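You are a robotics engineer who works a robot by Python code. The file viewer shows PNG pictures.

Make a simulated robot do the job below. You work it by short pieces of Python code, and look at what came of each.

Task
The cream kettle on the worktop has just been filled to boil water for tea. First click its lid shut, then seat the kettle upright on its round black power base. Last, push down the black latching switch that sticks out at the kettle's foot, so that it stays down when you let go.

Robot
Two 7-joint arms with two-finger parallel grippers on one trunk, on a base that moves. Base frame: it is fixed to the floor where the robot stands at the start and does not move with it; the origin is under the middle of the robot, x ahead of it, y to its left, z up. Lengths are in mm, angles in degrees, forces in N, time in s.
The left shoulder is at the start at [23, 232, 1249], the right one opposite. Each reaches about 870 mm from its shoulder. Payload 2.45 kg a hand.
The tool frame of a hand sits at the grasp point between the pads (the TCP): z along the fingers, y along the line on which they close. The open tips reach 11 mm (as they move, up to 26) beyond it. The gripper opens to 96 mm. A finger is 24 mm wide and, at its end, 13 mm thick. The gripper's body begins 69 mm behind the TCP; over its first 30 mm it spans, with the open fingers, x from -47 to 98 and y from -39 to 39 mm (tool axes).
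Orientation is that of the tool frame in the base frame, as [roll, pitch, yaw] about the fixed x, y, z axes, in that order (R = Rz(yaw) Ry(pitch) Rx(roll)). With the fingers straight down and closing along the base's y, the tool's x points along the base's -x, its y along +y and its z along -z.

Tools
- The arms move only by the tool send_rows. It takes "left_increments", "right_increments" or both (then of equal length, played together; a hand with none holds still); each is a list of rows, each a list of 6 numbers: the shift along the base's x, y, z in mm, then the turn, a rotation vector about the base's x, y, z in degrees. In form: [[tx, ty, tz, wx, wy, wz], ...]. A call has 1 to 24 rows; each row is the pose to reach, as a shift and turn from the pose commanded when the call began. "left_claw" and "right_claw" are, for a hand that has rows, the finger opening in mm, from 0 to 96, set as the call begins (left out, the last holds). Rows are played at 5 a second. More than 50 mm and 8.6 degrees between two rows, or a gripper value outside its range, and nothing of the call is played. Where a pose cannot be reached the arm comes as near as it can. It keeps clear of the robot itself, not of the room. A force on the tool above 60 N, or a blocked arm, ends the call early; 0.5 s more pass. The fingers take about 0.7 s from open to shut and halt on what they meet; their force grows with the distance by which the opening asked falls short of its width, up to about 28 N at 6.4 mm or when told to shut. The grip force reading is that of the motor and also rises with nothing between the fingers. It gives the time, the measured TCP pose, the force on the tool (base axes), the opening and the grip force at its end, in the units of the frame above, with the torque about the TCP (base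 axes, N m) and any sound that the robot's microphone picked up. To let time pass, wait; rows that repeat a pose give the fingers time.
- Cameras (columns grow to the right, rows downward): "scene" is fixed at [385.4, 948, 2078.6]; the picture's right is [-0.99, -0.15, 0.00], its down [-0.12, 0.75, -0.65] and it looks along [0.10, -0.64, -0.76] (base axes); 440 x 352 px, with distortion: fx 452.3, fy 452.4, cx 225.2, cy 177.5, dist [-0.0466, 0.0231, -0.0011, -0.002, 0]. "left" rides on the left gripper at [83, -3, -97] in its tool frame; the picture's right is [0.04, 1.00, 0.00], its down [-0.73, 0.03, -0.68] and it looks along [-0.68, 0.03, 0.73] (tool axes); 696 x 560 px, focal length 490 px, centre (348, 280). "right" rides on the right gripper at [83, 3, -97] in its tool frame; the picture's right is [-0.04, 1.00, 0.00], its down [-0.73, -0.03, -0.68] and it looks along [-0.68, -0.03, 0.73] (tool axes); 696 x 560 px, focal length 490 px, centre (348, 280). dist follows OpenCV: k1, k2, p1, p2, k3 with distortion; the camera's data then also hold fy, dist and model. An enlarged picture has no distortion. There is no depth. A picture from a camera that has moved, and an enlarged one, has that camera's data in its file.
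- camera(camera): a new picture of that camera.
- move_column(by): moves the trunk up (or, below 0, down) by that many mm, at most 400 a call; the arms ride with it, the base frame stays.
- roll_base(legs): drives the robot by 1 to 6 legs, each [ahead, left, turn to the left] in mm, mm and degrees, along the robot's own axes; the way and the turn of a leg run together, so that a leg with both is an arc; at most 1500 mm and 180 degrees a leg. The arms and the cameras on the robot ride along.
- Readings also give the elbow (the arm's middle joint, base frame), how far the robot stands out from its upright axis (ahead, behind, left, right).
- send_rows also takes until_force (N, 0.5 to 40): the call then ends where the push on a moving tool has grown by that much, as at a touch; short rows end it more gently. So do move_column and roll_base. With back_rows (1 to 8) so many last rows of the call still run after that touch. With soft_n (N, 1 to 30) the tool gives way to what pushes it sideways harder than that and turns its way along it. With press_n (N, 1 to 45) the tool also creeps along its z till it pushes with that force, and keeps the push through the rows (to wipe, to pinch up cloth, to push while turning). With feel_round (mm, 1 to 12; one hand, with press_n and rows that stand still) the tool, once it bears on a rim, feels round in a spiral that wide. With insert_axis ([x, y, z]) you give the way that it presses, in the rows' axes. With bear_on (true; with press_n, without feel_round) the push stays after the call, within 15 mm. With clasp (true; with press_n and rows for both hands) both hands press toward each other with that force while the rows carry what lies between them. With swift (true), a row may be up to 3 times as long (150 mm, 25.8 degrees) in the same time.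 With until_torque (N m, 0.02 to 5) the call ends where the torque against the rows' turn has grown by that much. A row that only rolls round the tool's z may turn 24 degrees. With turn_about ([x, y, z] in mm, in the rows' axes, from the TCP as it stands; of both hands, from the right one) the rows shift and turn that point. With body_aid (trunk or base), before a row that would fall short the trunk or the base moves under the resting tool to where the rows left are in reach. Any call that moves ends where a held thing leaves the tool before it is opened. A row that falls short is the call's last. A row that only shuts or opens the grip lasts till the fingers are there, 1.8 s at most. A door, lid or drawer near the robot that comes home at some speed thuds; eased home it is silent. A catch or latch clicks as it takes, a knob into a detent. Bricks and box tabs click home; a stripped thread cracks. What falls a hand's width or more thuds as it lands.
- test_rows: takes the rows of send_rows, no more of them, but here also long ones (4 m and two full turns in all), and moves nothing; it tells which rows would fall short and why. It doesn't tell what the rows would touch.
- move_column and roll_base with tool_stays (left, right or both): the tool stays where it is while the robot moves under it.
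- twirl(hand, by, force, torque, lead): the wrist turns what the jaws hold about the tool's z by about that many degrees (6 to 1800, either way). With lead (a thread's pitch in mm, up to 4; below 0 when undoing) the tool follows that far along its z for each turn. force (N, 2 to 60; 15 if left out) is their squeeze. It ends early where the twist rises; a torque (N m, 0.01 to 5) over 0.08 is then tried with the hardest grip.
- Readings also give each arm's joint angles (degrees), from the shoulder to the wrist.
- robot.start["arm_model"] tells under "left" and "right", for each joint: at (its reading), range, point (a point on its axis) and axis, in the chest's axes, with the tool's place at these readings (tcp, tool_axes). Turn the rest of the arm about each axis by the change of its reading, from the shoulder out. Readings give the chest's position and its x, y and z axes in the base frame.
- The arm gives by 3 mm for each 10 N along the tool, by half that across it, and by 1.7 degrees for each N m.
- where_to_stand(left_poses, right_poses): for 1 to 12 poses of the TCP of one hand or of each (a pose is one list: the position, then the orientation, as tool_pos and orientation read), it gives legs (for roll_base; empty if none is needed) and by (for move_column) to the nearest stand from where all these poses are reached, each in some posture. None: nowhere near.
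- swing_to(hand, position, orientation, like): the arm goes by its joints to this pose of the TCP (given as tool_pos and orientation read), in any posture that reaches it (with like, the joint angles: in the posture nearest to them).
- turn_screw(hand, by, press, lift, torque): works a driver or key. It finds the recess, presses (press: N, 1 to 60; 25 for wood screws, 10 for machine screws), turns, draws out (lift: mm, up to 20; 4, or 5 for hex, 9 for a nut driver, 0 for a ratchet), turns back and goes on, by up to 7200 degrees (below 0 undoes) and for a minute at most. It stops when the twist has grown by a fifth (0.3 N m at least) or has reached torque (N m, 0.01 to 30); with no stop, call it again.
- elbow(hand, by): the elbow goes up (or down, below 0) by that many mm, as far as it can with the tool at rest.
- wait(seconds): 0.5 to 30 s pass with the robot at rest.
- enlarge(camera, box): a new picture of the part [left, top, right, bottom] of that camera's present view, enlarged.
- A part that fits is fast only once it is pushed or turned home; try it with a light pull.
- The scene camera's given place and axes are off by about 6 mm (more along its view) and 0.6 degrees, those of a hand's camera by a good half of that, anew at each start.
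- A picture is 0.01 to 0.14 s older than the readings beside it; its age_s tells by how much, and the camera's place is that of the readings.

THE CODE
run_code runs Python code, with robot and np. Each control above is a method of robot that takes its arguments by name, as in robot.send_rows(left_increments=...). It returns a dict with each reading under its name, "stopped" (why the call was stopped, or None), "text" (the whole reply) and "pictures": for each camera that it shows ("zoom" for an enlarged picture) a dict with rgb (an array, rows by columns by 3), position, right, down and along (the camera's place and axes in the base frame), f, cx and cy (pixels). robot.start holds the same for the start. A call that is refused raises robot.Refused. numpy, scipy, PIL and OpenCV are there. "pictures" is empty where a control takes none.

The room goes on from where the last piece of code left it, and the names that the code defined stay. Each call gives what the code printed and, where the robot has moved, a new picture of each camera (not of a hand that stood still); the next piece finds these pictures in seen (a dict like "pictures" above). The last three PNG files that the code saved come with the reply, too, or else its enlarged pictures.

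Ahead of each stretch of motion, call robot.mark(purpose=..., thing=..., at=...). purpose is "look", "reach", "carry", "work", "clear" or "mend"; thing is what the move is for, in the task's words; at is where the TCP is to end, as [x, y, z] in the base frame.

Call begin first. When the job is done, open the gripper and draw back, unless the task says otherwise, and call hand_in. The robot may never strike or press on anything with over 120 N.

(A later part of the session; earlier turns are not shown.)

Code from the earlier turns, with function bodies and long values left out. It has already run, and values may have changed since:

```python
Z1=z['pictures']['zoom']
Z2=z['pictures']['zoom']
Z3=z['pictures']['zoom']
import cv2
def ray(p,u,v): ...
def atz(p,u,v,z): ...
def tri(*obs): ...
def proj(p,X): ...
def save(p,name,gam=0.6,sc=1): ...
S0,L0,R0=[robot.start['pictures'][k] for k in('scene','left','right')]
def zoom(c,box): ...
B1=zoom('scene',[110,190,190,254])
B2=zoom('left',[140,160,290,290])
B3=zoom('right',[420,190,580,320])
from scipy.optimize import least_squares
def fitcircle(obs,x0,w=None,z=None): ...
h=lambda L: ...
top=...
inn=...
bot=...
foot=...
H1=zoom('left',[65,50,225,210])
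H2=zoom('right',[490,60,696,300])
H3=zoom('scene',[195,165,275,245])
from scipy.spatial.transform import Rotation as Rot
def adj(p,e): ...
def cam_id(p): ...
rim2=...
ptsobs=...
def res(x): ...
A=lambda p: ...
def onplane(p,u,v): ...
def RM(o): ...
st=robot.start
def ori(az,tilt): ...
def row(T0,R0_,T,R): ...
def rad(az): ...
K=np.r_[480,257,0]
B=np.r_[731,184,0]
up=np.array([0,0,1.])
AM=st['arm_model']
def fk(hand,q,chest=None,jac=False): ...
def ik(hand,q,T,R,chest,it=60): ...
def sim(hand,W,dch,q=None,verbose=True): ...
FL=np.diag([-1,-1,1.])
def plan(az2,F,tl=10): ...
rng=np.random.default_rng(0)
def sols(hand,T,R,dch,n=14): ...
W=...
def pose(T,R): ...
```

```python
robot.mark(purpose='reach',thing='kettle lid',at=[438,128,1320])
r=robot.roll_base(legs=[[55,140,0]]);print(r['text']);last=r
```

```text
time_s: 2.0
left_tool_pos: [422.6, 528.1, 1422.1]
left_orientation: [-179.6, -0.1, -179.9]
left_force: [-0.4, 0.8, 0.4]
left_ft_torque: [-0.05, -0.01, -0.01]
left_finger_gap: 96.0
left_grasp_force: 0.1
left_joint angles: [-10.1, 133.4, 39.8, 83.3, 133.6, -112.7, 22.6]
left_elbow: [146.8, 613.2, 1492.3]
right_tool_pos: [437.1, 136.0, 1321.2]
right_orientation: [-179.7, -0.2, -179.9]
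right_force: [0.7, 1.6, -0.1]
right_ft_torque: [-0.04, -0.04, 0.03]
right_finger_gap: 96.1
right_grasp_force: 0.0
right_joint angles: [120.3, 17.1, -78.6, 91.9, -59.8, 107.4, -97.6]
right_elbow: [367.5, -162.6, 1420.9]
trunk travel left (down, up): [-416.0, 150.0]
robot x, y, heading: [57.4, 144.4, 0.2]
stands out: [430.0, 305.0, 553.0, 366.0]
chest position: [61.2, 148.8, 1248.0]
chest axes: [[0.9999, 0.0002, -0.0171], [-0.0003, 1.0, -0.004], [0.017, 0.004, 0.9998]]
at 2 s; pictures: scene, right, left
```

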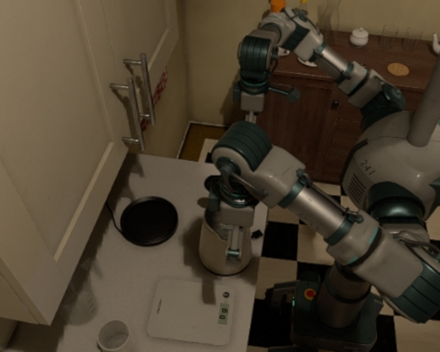

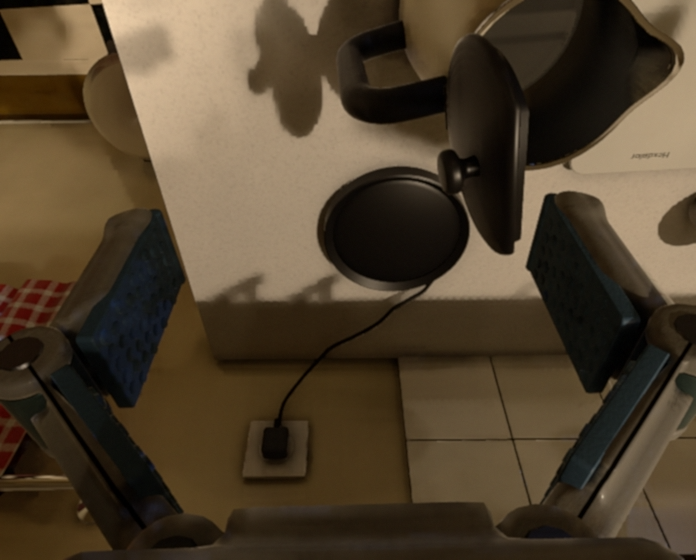

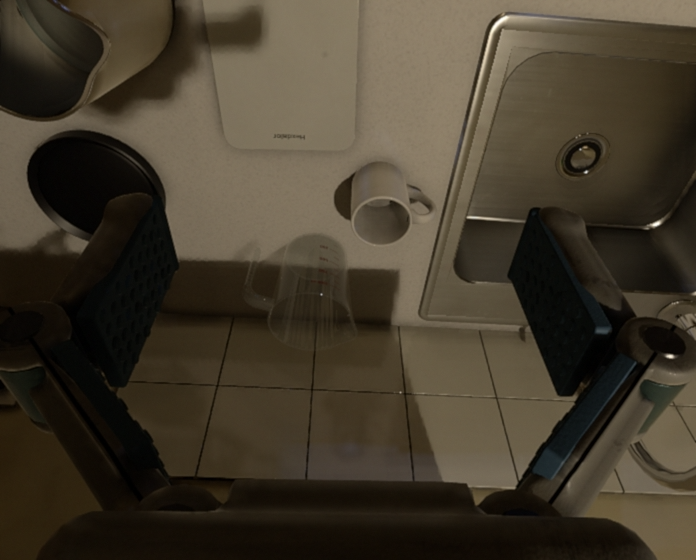

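```python
R1,L1=seen['right'],seen['left']
C1=zoom('right',[325,0,696,298]);C2=zoom('right',[305,150,485,300]);C3=zoom('left',[0,0,310,250])
save(C1,'a.png',0.45);save(C2,'b.png',0.45);save(C3,'c.png',0.45)
```

```text
at 2 s; pictures: a.png, b.png, c.png
```

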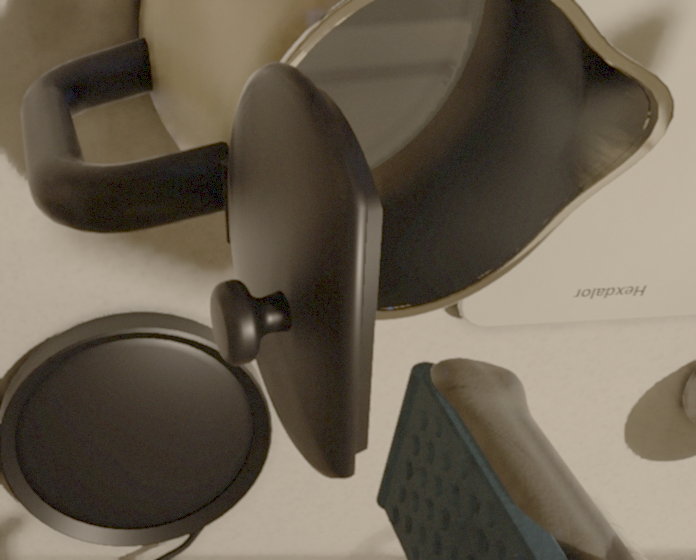

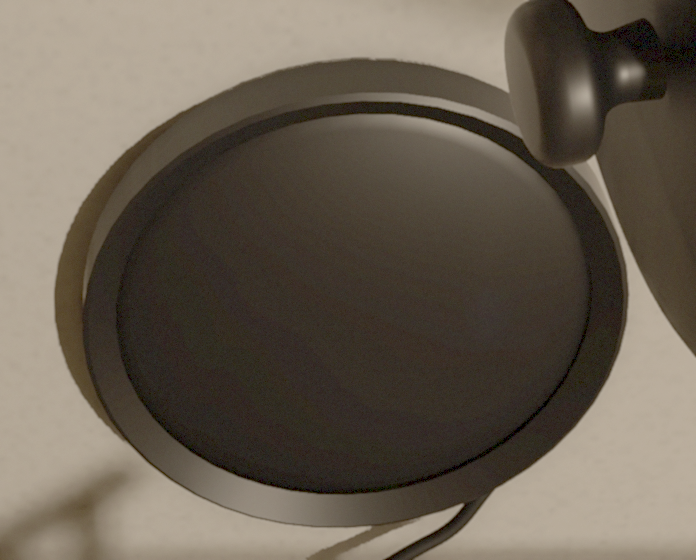

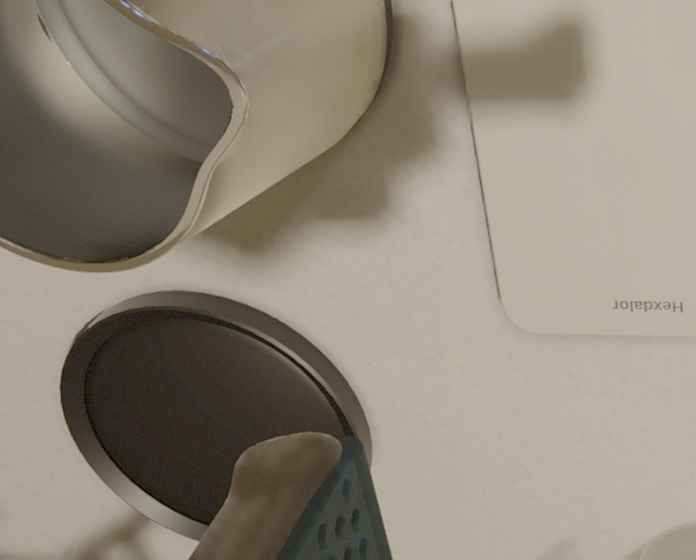

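```python
for p in(S0,Z1,B1,H3):p['cam']=0;p['view']=0
for p in(L0,Z2,B2,H1):p['cam']=1;p['view']=1
for p in(R0,Z3,B3,H2):p['cam']=2;p['view']=2
for p in(L1,C3):p['cam']=1;p['view']=3
for p in(R1,C1,C2):p['cam']=2;p['view']=4
def adj2(p,E,V):
    M=np.c_[p['right'],p['down'],p['along']];e=E[p['cam']]+(V[p['view']] if p.get('view',99)<len(V) else 0)
    q=dict(p);q['position']=p['position']+M@e[:3];M=M@cv2.Rodrigues(np.radians(e[3:]))[0]
    q['right'],q['down'],q['along']=M.T;return q
CI=dict(top=top+[(C2,[(370,93),(260,112),(160,172),(100,250),(83,320),(125,440),(220,505),(340,527),(450,508),(560,442),(615,360),(627,290),(605,215),(480,112)]),(C3,[(61,385),(80,450),(130,503),(190,537),(80,335),(160,306),(250,330)])],
inn=inn+[(C2,[(117,310),(150,410),(230,470),(345,493),(450,474),(540,412),(591,300)]),(C3,[(85,390),(110,452),(160,502),(208,525)])],
bot=bot+[(C2,[(370,59),(270,73),(180,120),(110,195),(460,72),(505,92)]),(C3,[(170,291),(250,308),(320,355),(362,412)])],
rim=rim2+[(C1,[(280,62),(310,27),(345,0),(380,319),(440,308),(500,277)]),(C3,[(0,246),(50,266),(100,272),(150,261)])],
foot=foot+[(C3,[(393,30),(388,70),(377,97)])])
PT=dict(knob=[(H1,148,447),(H2,680,422),(C1,219,324)],hinge=ptsobs[1],lidc=ptsobs[2]+[(C1,366,194)],lidc2=[(H3,112,44),(C1,353,474)],spout=ptsobs[3]+[(C1,673,110),(C3,248,100)],
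 logo=[(L0,397,177),(C1,610,293),(C3,648,306)],tile1=[(R0,506,455),(R1,407,439)],plug=[(R0,383,464),(R1,276,450)],tile2=[(L0,222,402),(R1,407,439)])
PT['tile1'].append((L0,222,402));del PT['tile2']
def BA(nv,sv=(0.8,0.1)):
    def res(x):
        E=x[:18].reshape(3,6);V=x[18:18+6*nv].reshape(nv,6);y=x[18+6*nv:]
        r=list(E[0]/[4,4,8,.4,.4,.4])+list((E[1:]/[2.3,2.3,4,.25,.25,.25]).ravel())+list((V/([sv[0]]*3+[sv[1]]*3)).ravel())
        zr=y[4:14].reshape(5,2);P=y[14:].reshape(-1,3)
        for i,o in enumerate(CI.values()):
            c=y[:2] if i<3 else y[2:4]
            for p,pts in o:
                q=adj2(p,E,V)
                for u,v in pts:
                    X=atz(q,u,v,zr[i,0]);r.append((np.hypot(*(X[:2]-c))-zr[i,1])/0.8)
        r.append((zr[2,0]+2-zr[4,0])/2)
        for X,o in zip(P,PT.values()):
            for p,u,v in o:
                oo,d=ray(adj2(p,E,V),u,v);r+=list(np.cross(d,X-oo)/1.5)
        return r
    x0=np.r_[np.zeros(18+6*nv),738,183,485,258,929,90,920,80,910,90,1103,60,910,80,np.ravel([tri(*o)[0] for o in PT.values()])]
    s=least_squares(res,x0,loss='soft_l1',max_nfev=25);x=s.x
    E=x[:18].reshape(3,6);V=x[18:18+6*nv].reshape(nv,6);y=x[18+6*nv:]
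    print(np.round(E,2).tolist(),np.round(V,2).tolist(),np.sqrt(np.mean(s.fun**2)))
    print('B',y[:2],'K',y[2:4],dict(zip(CI,y[4:14].reshape(5,2))));PP=dict(zip(PT,y[14:].reshape(-1,3)));print(PP)
    return E,V,y,PP
E,V,y,PP=BA(5);A=lambda p:adj2(p,E,V)
KC=y[2:4];d=PP['knob'][:2]-PP['spout'][:2];d/=np.linalg.norm(d);n=np.array([-d[1],d[0],0]);print(np.degrees(np.arctan2(d[1],d[0])))
dl=PP['lidc2']-PP['lidc'];print(np.degrees(np.arctan2(dl[1],dl[0]))-90)
for uv in [(575,222),(500,238),(420,247),(370,237),(300,160),(372,60),(583,260)]:print(uv,onplane(A(H2),*uv))
for uv in [(226,176),(170,188),(110,198),(60,186),(50,130),(150,64),(219,324),(288,312)]:print(uv,onplane(A(C1),*uv))
```

```text
[[-2.31, 0.27, -7.73, -0.09, 0.65, 0.13], [-1.69, -1.6, -1.21, 0.25, -0.19, -0.08], [1.09, 0.63, 0.41, 0.17, 0.05, 0.13]] [[-0.08, 0.01, -0.06, -0.01, 0.02, 0.01], [-0.21, 0.3, 0.4, -0.02, -0.01, -0.0], [0.25, 0.79, 0.02, -0.01, -0.03, 0.09], [0.04, -0.52, -0.47, 0.05, -0.01, -0.01], [-0.12, -0.62, -0.01, 0.03, 0.04, -0.06]] 0.7222830117578759
B [727.7 181.9] K [478.  256.7] {'top': array([938.7,  89.1]), 'inn': array([932.4,  78.4]), 'bot': array([920.5,  89.7]), 'rim': array([1109.6,   58.6]), 'foot': array([922.1,  78.2])}
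{'knob': array([ 487.7,  183.3, 1192.8]), 'hinge': array([ 473.5,  195.3, 1111.3]), 'lidc': array([ 444.4,  206.2, 1219.9]), 'lidc2': array([ 523.5,  217.6, 1219.7]), 'spout': array([ 466.8,  336.1, 1110.4]), 'logo': array([629.5, 455. , 932.2]), 'tile1': array([ 982.7,  195.2, 1064.5]), 'plug': array([ 970.9,   15.2, 1082.1])}
-82.20378498272042
-81.75574632034707
(575, 222) (array([ 485.6,  200.8, 1095.6]), 56.4)
(500, 238) (array([ 488.8,  177.8, 1098.1]), 79.6)
(420, 247) (array([ 492. ,  154.6, 1096.2]), 103.0)
(370, 237) (array([ 493.6,  142.6, 1086. ]), 115.1)
(300, 160) (array([ 494.5,  136. , 1028.1]), 121.8)
(372, 60) (array([488.1, 182.8, 956.3]), 74.6)
(583, 260) (array([ 486.5,  194.2, 1116.6]), 63.0)
(226, 176) (array([ 486.2,  197.1, 1095.8]), 60.1)
(170, 188) (array([ 488.8,  177.4, 1097.8]), 80.0)
(110, 198) (array([ 491.7,  156.4, 1097.6]), 101.3)
(60, 186) (array([ 494.2,  138.7, 1079.4]), 119.1)
(50, 130) (array([ 494.7,  135. , 1019.4]), 122.8)
(150, 64) (array([488.3, 181.8, 957.4]), 75.6)
(219, 324) (array([ 488.3,  181.7, 1192.4]), 75.6)
(288, 312) (array([ 485.7,  200.4, 1191.6]), 56.7)
at 2 s; pictures: none, as the robot has not moved
```

```python
from scipy.interpolate import PchipInterpolator
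K=np.r_[478,256.7,0];B=np.r_[727.7,182,0];AZ=-82;f_=-rad(AZ)
HG=K+rad(AZ)*62+up*1113
def lidpose(a,off=0):
    c,s=np.cos(np.radians(a)),np.sin(np.radians(a))
    Pk=HG+76*(f_*c+up*s)+(26.6+off)*(-f_*s+up*c)
    R=ori(AZ,20*max(a,0)/80)@FL
    return Pk-R@np.array([np.interp(a,[0,35],[3,11]),0,24]),R
def cur(hand='right'):return np.array(last[hand+'_tool_pos']),RM(last[hand+'_orientation'])
def rows_for(W,n,start=None,hand='right'):
    T0,R0_=start or cur(hand)
    P=np.array([[0]*6]+[row(T0,R0_,*w) for w in W])
    ds=np.maximum(np.linalg.norm(np.diff(P[:,:3],axis=0),axis=1),3*np.linalg.norm(np.diff(P[:,3:],axis=0),axis=1))
    s=np.r_[0,np.cumsum(ds)];t=np.linspace(0,1,n+1)[1:];u=0.25*t+0.75*(3*t*t-2*t**3)
    return PchipInterpolator(s/s[-1],P)(u).tolist()
def show(r,hand='right'):
    print({k:r[k] for k in r if k.startswith(hand) or k in('stopped','time_s')})
    print([l for l in r['text'].split('\n') if not l.startswith(('left_','right_','chest','stands','trunk','time_s'))])
w=lidpose(80,22);rows=rows_for([w],16)
t=robot.test_rows(right_increments=rows);print(w[0],t['text'])
if 'short' not in t['text']:
    robot.mark(purpose='reach',thing='kettle lid',at=w[0].tolist())
    last=robot.send_rows(right_increments=rows,right_claw=0);show(last)
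```

```text
[ 494.   142.6 1215.1] every row is in reach
{'stopped': None, 'time_s': 6.2, 'right_tool_pos': [493.3, 137.2, 1216.6], 'right_orientation': [180.0, -19.6, 97.8], 'right_force': [0.3, -0.1, -0.4], 'right_ft_torque': [-0.05, 0.02, -0.01], 'right_finger_gap': 0.2, 'right_grasp_force': 22.7, 'right_joint angles': [115.1, 27.8, -93.9, 98.5, -58.7, 76.6, -27.7], 'right_elbow': [368.1, -223.2, 1379.8], "right joints allow a turn about the tool's z of": [240.0, -150.0]}
["right joints allow a turn about the tool's z of: [240.0, -150.0]", 'robot x, y, heading: [57.4, 144.4, 0.2]']
at 6 s; pictures: scene, right, left
```

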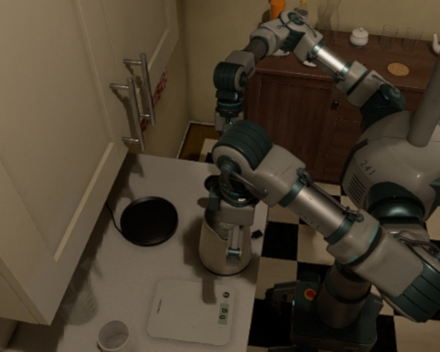

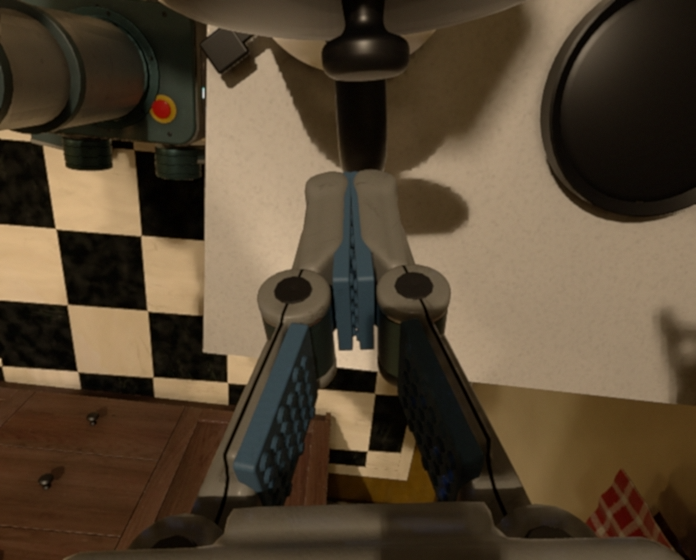

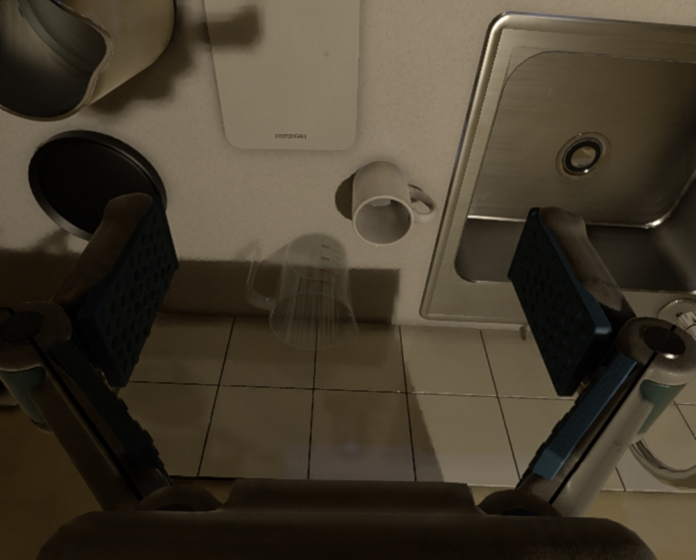

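```python
R2=robot.camera(camera='right')['pictures']['right']
D1=zoom('right',[190,0,440,200]);D2=zoom('right',[410,0,696,230])
for p in(R2,D1,D2):p['cam']=2;p['view']=5
save(D1,'a.png',0.45);save(D2,'b.png',0.45)
print(R2['position'],seen['right']['position'])
T,R=cur()
for uv in[(351,173),(354,250)]:
    o,dd=ray(A(R2),*uv);o=R.T@(o-T);dd=R.T@dd;print(o+dd*(11-o[0])/dd[0])
print(proj(A(R2),[PP['knob'],[492,154.6,1097]]))
```

```text
[ 490.4  182.6 1335.5] [ 490.4  182.6 1335.5]
[11.   2.4 25. ]
[11.   2.9 -9.4]
[[340.8  66.1]
 [349.7 136. ]]
at 6 s; pictures: a.png, b.png
```

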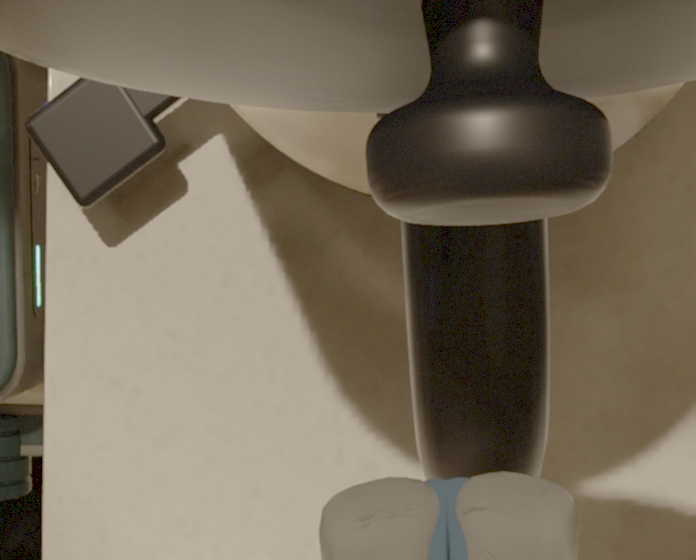

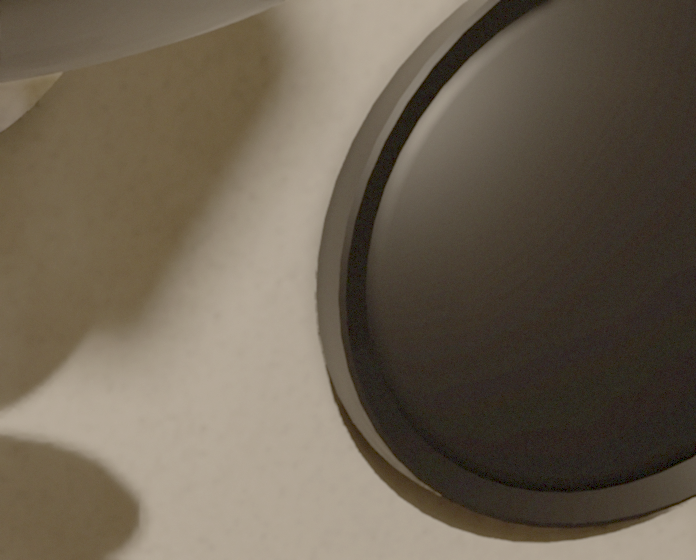

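```python
CI['top']=CI['top']+[(D2,[(485,3),(420,75),(370,160),(340,270),(350,375),(390,450),(450,500),(560,527),(660,515)])]
CI['inn']=CI['inn']+[(D2,[(420,440),(480,477),(560,491),(640,479),(690,458)])]
CI['bot']=CI['bot']+[(D2,[(462,3),(400,66),(350,145),(318,260),(325,360)])]
PT['knob']=PT['knob']+[(D1,488,212)]
PT['sw1']=[(D1,86,207),(H3,325.5,281.5)];PT['sw2']=[(D1,27,124),(H3,344,305.5)];PT['sw3']=[(D1,163,144),(H3,292.5,298)]
FC=[(R2,351,173,*cur()),(R2,354,250,*cur()),(R2,356,345,*cur())]
def BA(nv):
    sg=np.array([[.6]*3+[.08]*3]*nv);sg[3:5]=[2.5]*3+[.2]*3;sg[1:3]=[1.5]*3+[.12]*3
    def res(x):
        E=x[:18].reshape(3,6);V=x[18:18+6*nv].reshape(nv,6);y=x[18+6*nv:]
        r=list(E[0]/[4,4,8,.4,.4,.4])+list((E[1:]/[2.3,2.3,4,.25,.25,.25]).ravel())+list((V/sg).ravel())
        zr=y[4:14].reshape(5,2);P=y[14:].reshape(-1,3)
        for i,o in enumerate(CI.values()):
            c=y[:2] if i<3 else y[2:4]
            for p,pts in o:
                q=adj2(p,E,V)
                for u,v in pts:
                    X=atz(q,u,v,zr[i,0]);r.append((np.hypot(*(X[:2]-c))-zr[i,1])/0.8)
        r.append((zr[2,0]+2-zr[4,0])/2)
        for p,u,v,T,R in FC:
            o,dd=ray(adj2(p,E,V),u,v);o=R.T@(o-T);dd=R.T@dd;r.append((o+dd*(11-o[0])/dd[0])[1]/0.6)
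        for X,o in zip(P,PT.values()):
            for p,u,v in o:
                oo,d=ray(adj2(p,E,V),u,v);r+=list(np.cross(d,X-oo)/1.2)
        return r
    x0=np.r_[np.zeros(18+6*nv),738,183,485,258,929,90,920,80,910,90,1103,60,910,80,np.ravel([tri(*o)[0] for o in PT.values()])]
    s=least_squares(res,x0,loss='soft_l1',max_nfev=30);x=s.x
    E=x[:18].reshape(3,6);V=x[18:18+6*nv].reshape(nv,6);y=x[18+6*nv:]
    print(np.round(E,2).tolist(),np.round(V,2).tolist(),np.sqrt(np.mean(s.fun**2)))
    print('B',y[:2],'K',y[2:4],dict(zip(CI,y[4:14].reshape(5,2))));PP=dict(zip(PT,y[14:].reshape(-1,3)));print(PP)
    return E,V,y,PP
E,V,y,PP=BA(6)
KC=y[2:4];d=PP['knob'][:2]-PP['spout'][:2];d/=np.linalg.norm(d);n=np.array([-d[1],d[0],0]);print(np.degrees(np.arctan2(d[1],d[0])))
for uv in [(575,222),(500,238),(420,247),(300,160),(583,260)]:print(uv,onplane(A(H2),*uv))
for uv in [(226,176),(170,188),(110,198),(219,324)]:print(uv,onplane(A(C1),*uv))
for uv in [(401,230),(549,230),(407,350),(551,350)]:
    X=atz(A(D1),*uv,1094);print(X,(X[:2]-KC)@d,(X[:2]-KC)@n[:2])
```

```text
[[-1.81, 0.63, -7.77, -0.12, 0.57, 0.06], [-1.97, -1.23, -0.25, 0.25, -0.06, -0.14], [-1.64, 1.76, 1.69, 0.17, 0.19, 0.16]] [[-0.04, 0.01, -0.03, -0.0, 0.01, 0.0], [-0.82, -0.04, 0.55, 0.02, -0.02, -0.01], [0.7, 0.32, 0.73, 0.07, -0.01, 0.03], [0.23, -1.32, -1.93, 0.06, 0.01, -0.05], [0.51, -1.19, 0.73, 0.1, 0.12, -0.15], [-0.24, 0.11, -0.11, -0.03, 0.0, 0.02]] 0.7294147393631806
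B [729.6 182.1] K [479.2 256.4] {'top': array([936.1,  89.3]), 'inn': array([929.6,  78.6]), 'bot': array([918.2,  90.1]), 'rim': array([1107.4,   58.8]), 'foot': array([919.4,  78.3])}
{'knob': array([ 490.8,  181.6, 1189.3]), 'hinge': array([ 474.9,  194.7, 1109.1]), 'lidc': array([ 446. ,  205.2, 1217.5]), 'lidc2': array([ 525.1,  216.9, 1217.4]), 'spout': array([ 467.8,  335.8, 1108.1]), 'logo': array([630.6, 455.9, 929.6]), 'tile1': array([ 986. ,  195.8, 1061.6]), 'plug': array([ 975.7,   15.1, 1078.4]), 'sw1': array([388.9, 169.1, 935. ]), 'sw2': array([374.2, 188. , 936.7]), 'sw3': array([410. , 186.7, 936.1])}
-81.49814154411328
(575, 222) (array([ 487.6,  200.6, 1093. ]), 56.3)
(500, 238) (array([ 491. ,  177.7, 1095. ]), 79.5)
(420, 247) (array([ 494.5,  154.6, 1092.7]), 102.9)
(300, 160) (array([ 497.2,  136.1, 1023.5]), 121.6)
(583, 260) (array([ 488.6,  194. , 1113.9]), 63.0)
(226, 176) (array([ 488.2,  196.4, 1092.5]), 60.6)
(170, 188) (array([ 491.2,  176.7, 1094. ]), 80.6)
(110, 198) (array([ 494.3,  155.4, 1093.3]), 102.0)
(219, 324) (array([ 490.5,  180.8, 1189.6]), 76.4)
[ 480.4  175.1 1094. ] 80.57009239488252 -10.848230036847834
[ 504.5  177.4 1094. ] 81.82227990289145 13.337473028232758
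[ 483.   156.4 1094. ] 99.41504459803882 -11.018721209825827
[ 507.3  158.8 1094. ] 100.65443116203649 13.285107502803946
at 6 s; pictures: none, as the robot has not moved
```

```python
K=np.r_[479.7,256.4,0];B=np.r_[729.6,182.1,0];AZ=-81.2;f_=-rad(AZ)
HG=K+rad(AZ)*62.5+up*1110.5
T0,R0c=cur()
W=[lidpose(80,18),lidpose(80,8)]+[lidpose(a) for a in np.linspace(80,8,16)]
rows=[row(T0,R0c,*w) for w in W]
robot.mark(purpose='work',thing='kettle lid',at=lidpose(0)[0].tolist())
last=robot.send_rows(right_increments=rows,until_force=4);show(last);print(W[-1][0])
```

```text
{'stopped': None, 'time_s': 12.2, 'right_tool_pos': [477.7, 259.2, 1171.0], 'right_orientation': [179.7, -2.0, 98.9], 'right_force': [-1.1, 0.4, -0.5], 'right_ft_torque': [0.04, -0.03, 0.01], 'right_finger_gap': 0.2, 'right_grasp_force': 23.2, 'right_joint angles': [117.3, -0.1, -100.0, 82.6, -62.1, 82.3, -20.0], 'right_elbow': [386.1, -59.6, 1396.8], "right joints allow a turn about the tool's z of": [230.0, -150.0]}
["right joints allow a turn about the tool's z of: [230.0, -150.0]", 'robot x, y, heading: [57.4, 144.4, 0.2]', 'heard: click']
[ 479.2  259.8 1171.2]
at 12 s; pictures: scene, right
```

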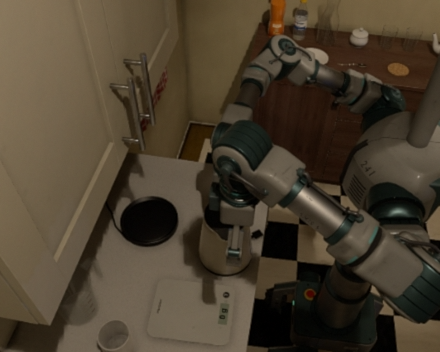

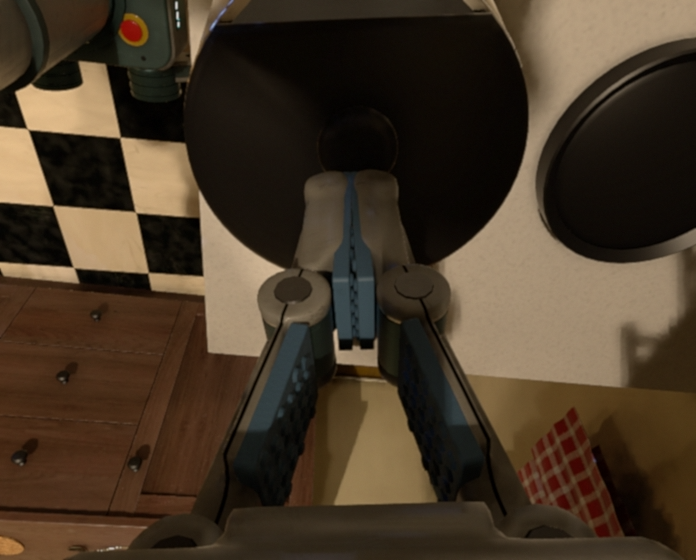

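```python
R3=seen['right'];R3['cam']=2;R3['view']=6
F1=zoom('left',[0,0,180,145]);F2=zoom('right',[170,0,540,298]);F3=zoom('right',[420,30,696,275])
for p in(F2,F3):p['cam']=2;p['view']=6
save(F1,'a.png',0.45);save(F2,'b.png',0.45);save(F3,'c.png',0.45)
for a in(0,4,8):
    c,s=np.cos(np.radians(a)),np.sin(np.radians(a))
    print(a,proj(A(F2),[HG+76*(f_*c+up*s)+(25)*(-f_*s+up*c),HG+108*(f_*c+up*s)+2*up]))
```

```text
0 [[334.2 287.7]
 [325.4  27.7]]
4 [[334.9 314.6]
 [325.5  41.9]]
8 [[335.7 344.2]
 [325.7  61.3]]
at 12 s; pictures: a.png, b.png, c.png
```

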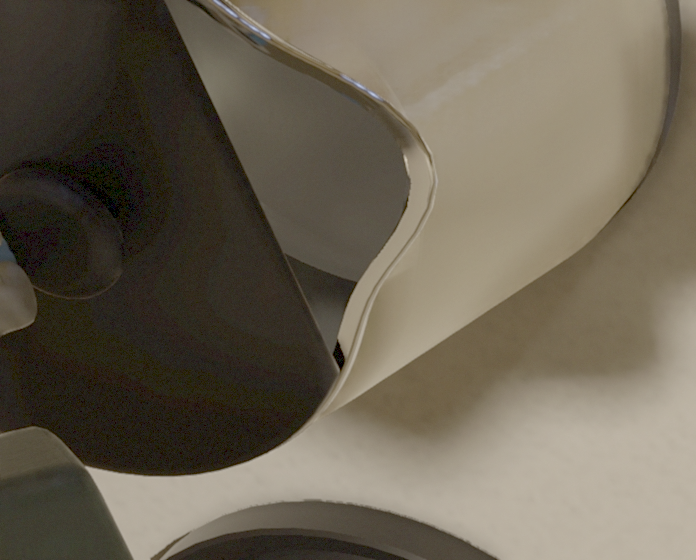

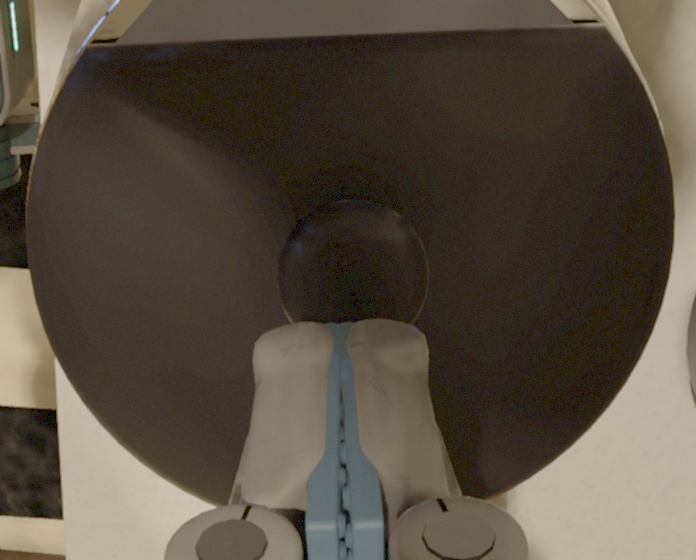

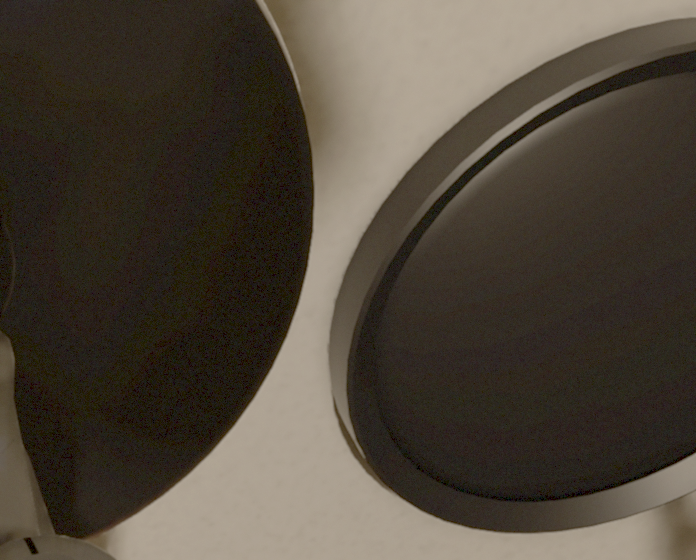

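```python
rows=[[1,4,-3,0,0,0],[1.5,7,-6,0,0,0]]+[[1.5,8,-z,0,0,0] for z in np.arange(8,21,1.5)]
last=robot.send_rows(right_increments=rows,until_force=10);show(last)
```

```text
{'stopped': "stopped in row 8 (right hand): the force on the tool changed by as much as was asked; the commanded pose now lies on the row's line, as far along as the tool got", 'time_s': 14.4, 'right_tool_pos': [479.9, 267.9, 1160.7], 'right_orientation': [179.7, -2.2, 98.9], 'right_force': [1.7, -0.3, 1.5], 'right_ft_torque': [-0.03, 0.02, 0.02], 'right_finger_gap': 0.2, 'right_grasp_force': 22.7, 'right_joint angles': [116.8, -1.7, -101.0, 81.3, -62.2, 81.1, -20.2], 'right_elbow': [389.0, -46.7, 1394.2], "right joints allow a turn about the tool's z of": [230.0, -150.0]}
["right joints allow a turn about the tool's z of: [230.0, -150.0]", 'robot x, y, heading: [57.4, 144.4, 0.2]', "stopped in row 8 (right hand): the force on the tool changed by as much as was asked; the commanded pose now lies on the row's line, as far along as the tool got"]
at 14 s; pictures: scene, right
```

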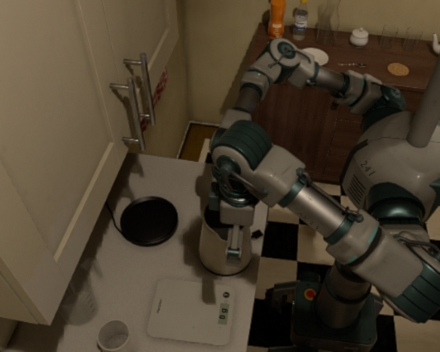

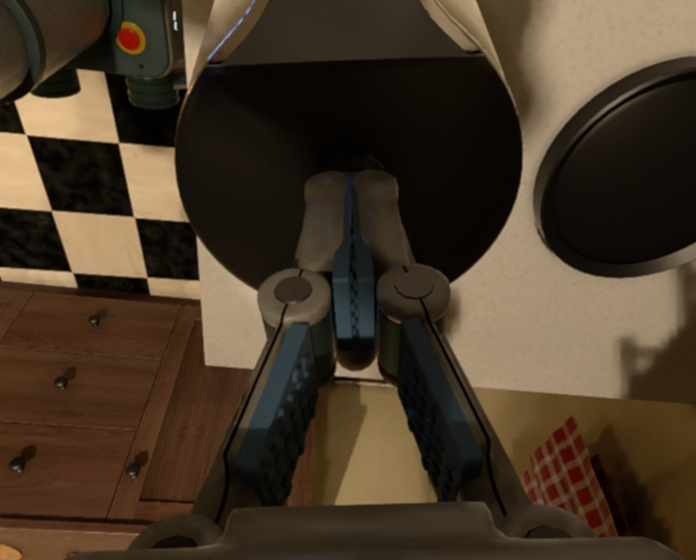

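```python
R4=seen['right'];R4['cam']=2;R4['view']=7
print(fitcircle([(A(F2),[(27,210),(40,125),(60,80),(45,340),(110,437),(200,495),(520,484),(610,405),(664,290),(674,205),(655,105)])],[480,256,1111,60],z=1111))
print(fitcircle([(A(R4),[(176,150),(186,98),(190,215),(240,277),(470,270),(510,213),(522,150),(510,93)])],[480,256,1111,60],z=1111))
print(fitcircle([(A(F3),[(347,380),(365,445),(430,505),(530,533),(620,525),(690,500),(375,270),(450,175),(550,100),(670,53)])],[730,182,936,89],z=936))
e=atz(A(F2),605,26,1112)-atz(A(F2),88,45,1112);print(np.degrees(np.arctan2(e[1],e[0]))-90)
Rg=ori(AZ,12)@FL
G=K+rad(AZ)*81+up*1084
W=[(K+rad(AZ)*10+up*1175,ori(AZ,4)@FL),(K+rad(AZ)*70+up*1170,ori(AZ,10)@FL),(K+rad(AZ)*92+up*1142,Rg),(K+rad(AZ)*87+up*1110,Rg),(G,Rg)]
rows=rows_for(W,16);t=robot.test_rows(right_increments=rows);print(G,t['text'])
if 'short' not in t['text']:
    robot.mark(purpose='reach',thing='kettle handle',at=G.tolist())
    last=robot.send_rows(right_increments=rows,right_claw=48);show(last)
```

```text
(array([ 482. ,  257.6, 1111. ,   59.4]), np.float64(0.39))
(array([ 481.5,  257.3, 1111. ,   58.6]), np.float64(0.47))
(array([ 733.2,  185.2, -267.9,   90.2]), np.float64(1.55))
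-81.52062585231678
[ 492.1  176.4 1084. ] every row is in reach
{'stopped': None, 'time_s': 17.8, 'right_tool_pos': [492.5, 176.6, 1085.0], 'right_orientation': [-179.8, -11.8, 99.0], 'right_force': [-0.4, 0.1, 0.7], 'right_ft_torque': [0.01, 0.01, 0.0], 'right_finger_gap': 47.4, 'right_grasp_force': 0.0, 'right_joint angles': [108.1, 18.0, -104.3, 99.1, -70.3, 68.1, -22.8], 'right_elbow': [401.5, -167.6, 1341.7], "right joints allow a turn about the tool's z of": [230.0, -150.0]}
["right joints allow a turn about the tool's z of: [230.0, -150.0]", 'robot x, y, heading: [57.4, 144.4, 0.2]']
at 18 s; pictures: scene, right
```

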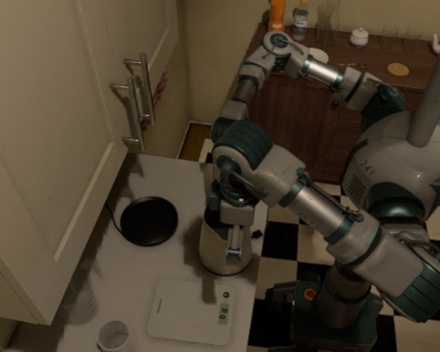

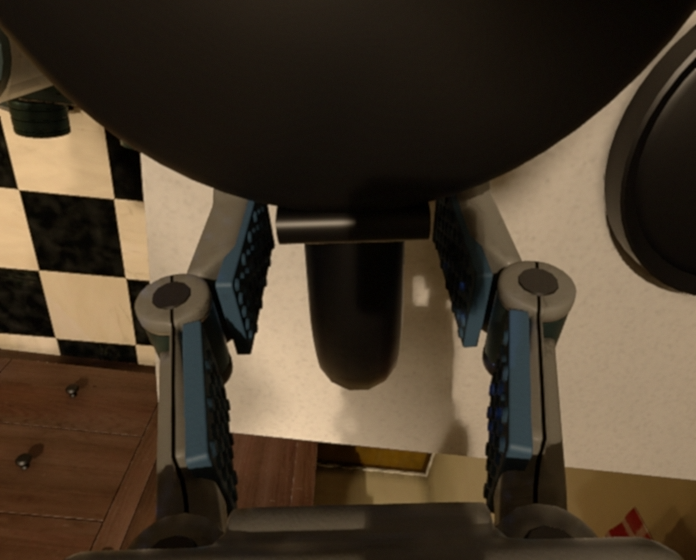

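```python
R5=seen['right'];R5['cam']=2;R5['view']=8;P5=cur()
last=robot.send_rows(right_increments=[[0]*6],right_claw=0);show(last)
```

```text
{'stopped': None, 'time_s': 18.6, 'right_tool_pos': [492.1, 176.1, 1085.0], 'right_orientation': [-179.7, -12.1, 98.7], 'right_force': [-0.6, -0.7, 0.2], 'right_mean force': [-0.02, -0.53, 0.05], 'right_ft_torque': [0.01, -0.02, -0.19], 'right_finger_gap': 22.8, 'right_grasp_force': 28.1, 'right_joint angles': [108.0, 18.3, -104.2, 99.3, -70.2, 67.8, -22.6], 'right_elbow': [399.3, -168.1, 1340.2], "right joints allow a turn about the tool's z of": [230.0, -150.0]}
["right joints allow a turn about the tool's z of: [230.0, -150.0]", 'robot x, y, heading: [57.4, 144.4, 0.2]']
at 19 s; pictures: scene, right
```

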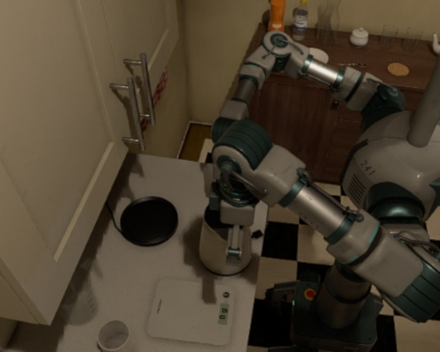

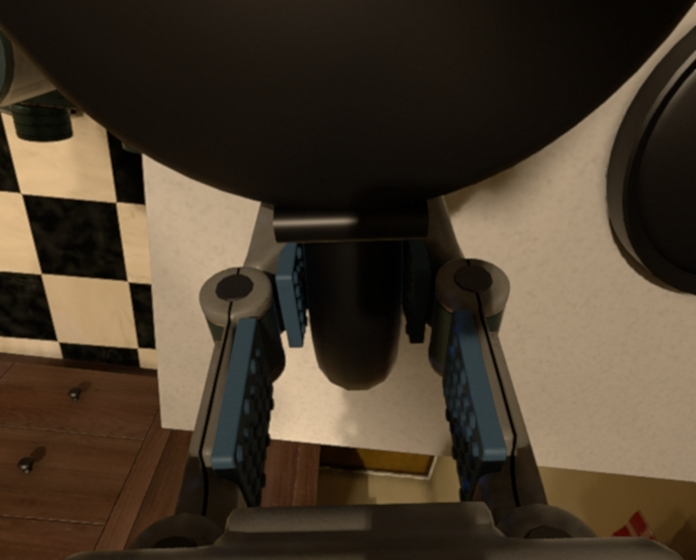

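```python
R6=seen['right'];R6['cam']=2;R6['view']=9;P6=cur()
robot.mark(purpose='carry',thing='kettle',at=(B+rad(-138)*81+up*1096).tolist())
rows=[[0,0,z,0,0,0] for z in(2,6,12,20,29,38,45,49,50)]
last=robot.send_rows(right_increments=rows);show(last)
G1=zoom('scene',[170,185,290,285]);G2=zoom('left',[0,0,250,200]);save(G1,'a.png',0.5,2);save(G2,'b.png',0.45)
```

```text
{'stopped': None, 'time_s': 21.0, 'right_tool_pos': [493.5, 176.0, 1133.0], 'right_orientation': [-179.6, -11.3, 99.0], 'right_force': [0.0, 0.6, -13.7], 'right_ft_torque': [-0.48, -0.06, 0.0], 'right_finger_gap': 22.8, 'right_grasp_force': 27.7, 'right_joint angles': [112.5, 17.9, -101.5, 97.4, -65.3, 72.8, -23.8], 'right_elbow': [391.2, -166.0, 1368.1], "right joints allow a turn about the tool's z of": [230.0, -150.0]}
["right joints allow a turn about the tool's z of: [230.0, -150.0]", 'robot x, y, heading: [57.4, 144.4, 0.2]']
at 21 s; pictures: scene, right, a.png, b.png
```

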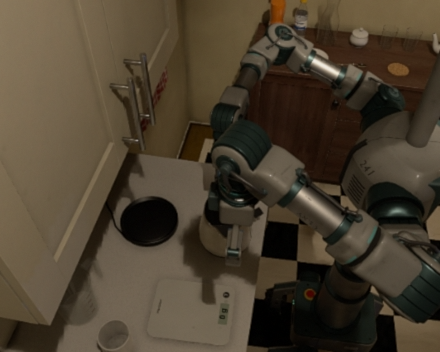

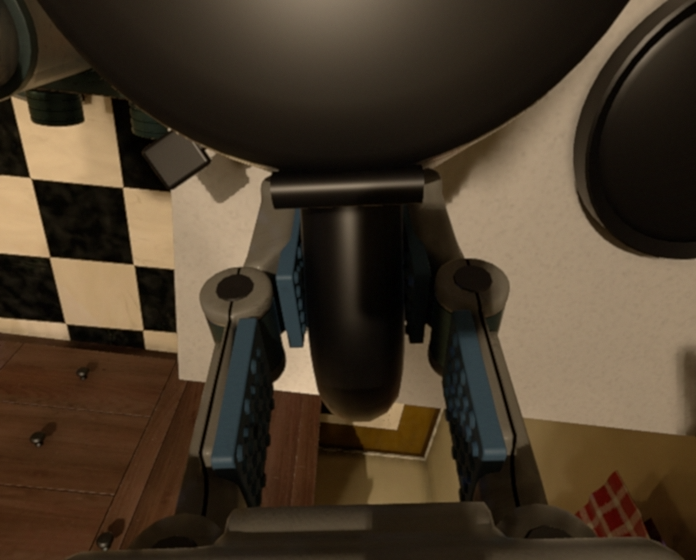

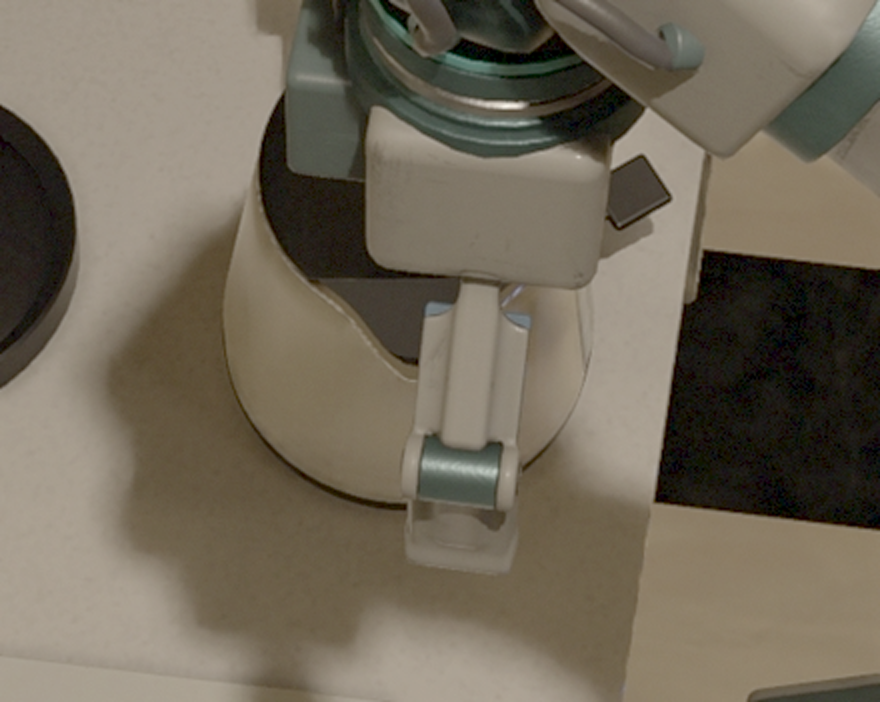

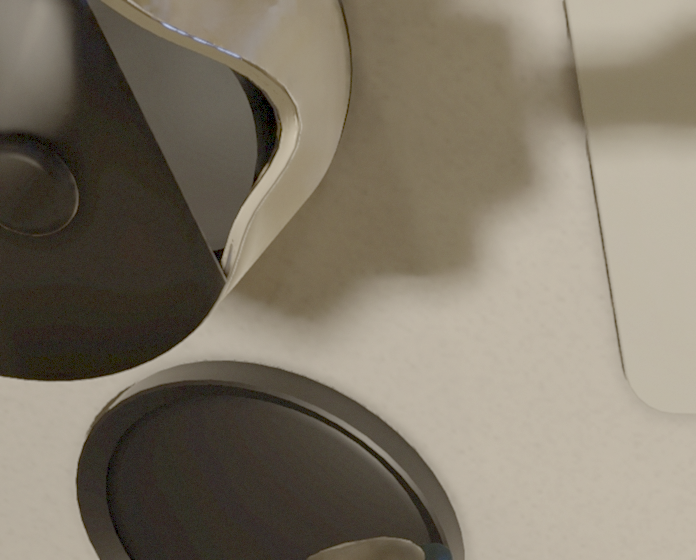

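```python
R7=seen['right'];R7['cam']=2;R7['view']=10;P7=cur()
G1['cam']=0;G1['view']=0
for p in(G2,F1):p['cam']=1;p['view']=11
# kettle frame: origin foot centre, x toward handle
Z0=918.2;K0=np.array([480.6,256.8,Z0]);RK0=Rot.from_euler('z',-81.4,degrees=True).as_matrix()
toK=lambda X:RK0.T@(X-K0)
def mp(p,u,v,z):return toK(atz(A(p),u,v,z))
M=dict(spL=mp(F1,437,190,1108),knL=mp(F1,52,233,1135),lcL=mp(F1,338,372,1112),h1=mp(R6,274,224,1110.5),h2=mp(R6,428,219,1110.5),sw1=toK(PP['sw1']),sw2=toK(PP['sw2']),sw3=toK(PP['sw3']),sw4=mp(H3,310,322,936))
print(M)
def fitpose(obs,T,R,extra=None):
    def res(x):
        Rk=Rot.from_rotvec(np.radians(x[3:])).as_matrix()@R;r=[]
        for k,p,u,v,wt in obs:
            o,dd=ray(A(p),u,v);r+=list(wt*np.cross(dd,T+x[:3]+Rk@M[k]-o))
        return r
    s=least_squares(res,np.zeros(6));x=s.x;print('resid',np.linalg.norm(s.fun.reshape(-1,3),axis=1))
    return T+x[:3],Rot.from_rotvec(np.radians(x[3:])).as_matrix()@R
obs=[('spL',G2,300,130,.5),('knL',G2,22,188,1),('lcL',G2,225,278,1),('h1',R7,272,190,2),('h2',R7,424,185,2),('sw1',R7,170,190,1),('sw2',R7,141,152,1),('sw3',R7,209,161,1),('sw1',G1,321.5,78,1),('sw2',G1,335.5,99,1),('sw4',G1,310,113.5,1),('lcL',G1,154,139.5,1)]
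Tk,Rk=fitpose(obs,K0,RK0)
tl=np.degrees(np.arccos(Rk[2,2]));print(Tk,np.degrees(Rot.from_matrix(RK0.T@Rk).as_rotvec()),tl,'lowest',Tk[2]-78*np.sin(np.radians(tl)))
for (T,R),(a,b) in((P6,(K0,RK0)),(P7,(Tk,Rk))):
    print('tcp in kettle',b.T@(T-a),'tip edge',b.T@(T+R@[12,0,24]-a),'pad top',b.T@(T+R@[0,0,-20]-a))
```

```text
{'spL': array([-79.6,   4.9, 189.8]), 'knL': array([-14.5,  -2.4, 216.8]), 'lcL': array([-44.1,  37.6, 193.8]), 'h1': array([ 61.1, -13.8, 192.3]), 'h2': array([ 60.9,  15. , 192.3]), 'sw1': array([  73. , -103.7,   16.8]), 'sw2': array([  52.1, -115.5,   18.5]), 'sw3': array([ 58.7, -80.3,  17.9]), 'sw4': array([ 39.2, -91.8,  17.8])}
resid [0.6 0.7 1.7 2.  0.6 1.6 1.5 2.  2.1 1.2 2.4 2.3]
[488.5 211.5 955.8] [  0.2 -15.3   1.4] 15.289604717529736 lowest 935.2376008578663
tcp in kettle [ 81.5  -0.7 166.8] tip edge [ 64.7  -0.9 145.8] pad top [ 85.7  -0.6 186.4]
tcp in kettle [ 81.3  -1.3 161.5] tip edge [ 59.8  -1.1 145.4] pad top [ 90.2  -1.2 179.4]
at 21 s; pictures: none, as the robot has not moved
```

```python
T,R=cur()
W=[(T+[45,-10,6],ori(-91,27.5)@FL)]
rows=rows_for(W,11);t=robot.test_rows(right_increments=rows);print(t['text'])
if 'short' not in t['text']:
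    last=robot.send_rows(right_increments=rows);show(last)
    G1=zoom('scene',[150,180,270,280]);G2=zoom('left',[0,0,250,200]);save(G1,'a.png',0.5,2);save(G2,'b.png',0.45)
```

```text
every row is in reach
{'stopped': None, 'time_s': 23.9, 'right_tool_pos': [539.2, 165.7, 1140.0], 'right_orientation': [-180.0, -28.8, 88.7], 'right_force': [-0.2, -0.2, -13.5], 'right_ft_torque': [-0.53, 0.01, -0.03], 'right_finger_gap': 22.8, 'right_grasp_force': 27.6, 'right_joint angles': [106.3, 27.4, -97.9, 97.0, -65.6, 60.7, -23.5], 'right_elbow': [386.2, -221.1, 1328.8], "right joints allow a turn about the tool's z of": [240.0, -150.0]}
["right joints allow a turn about the tool's z of: [240.0, -150.0]", 'robot x, y, heading: [57.4, 144.4, 0.2]']
at 24 s; pictures: scene, right, a.png, b.png
```

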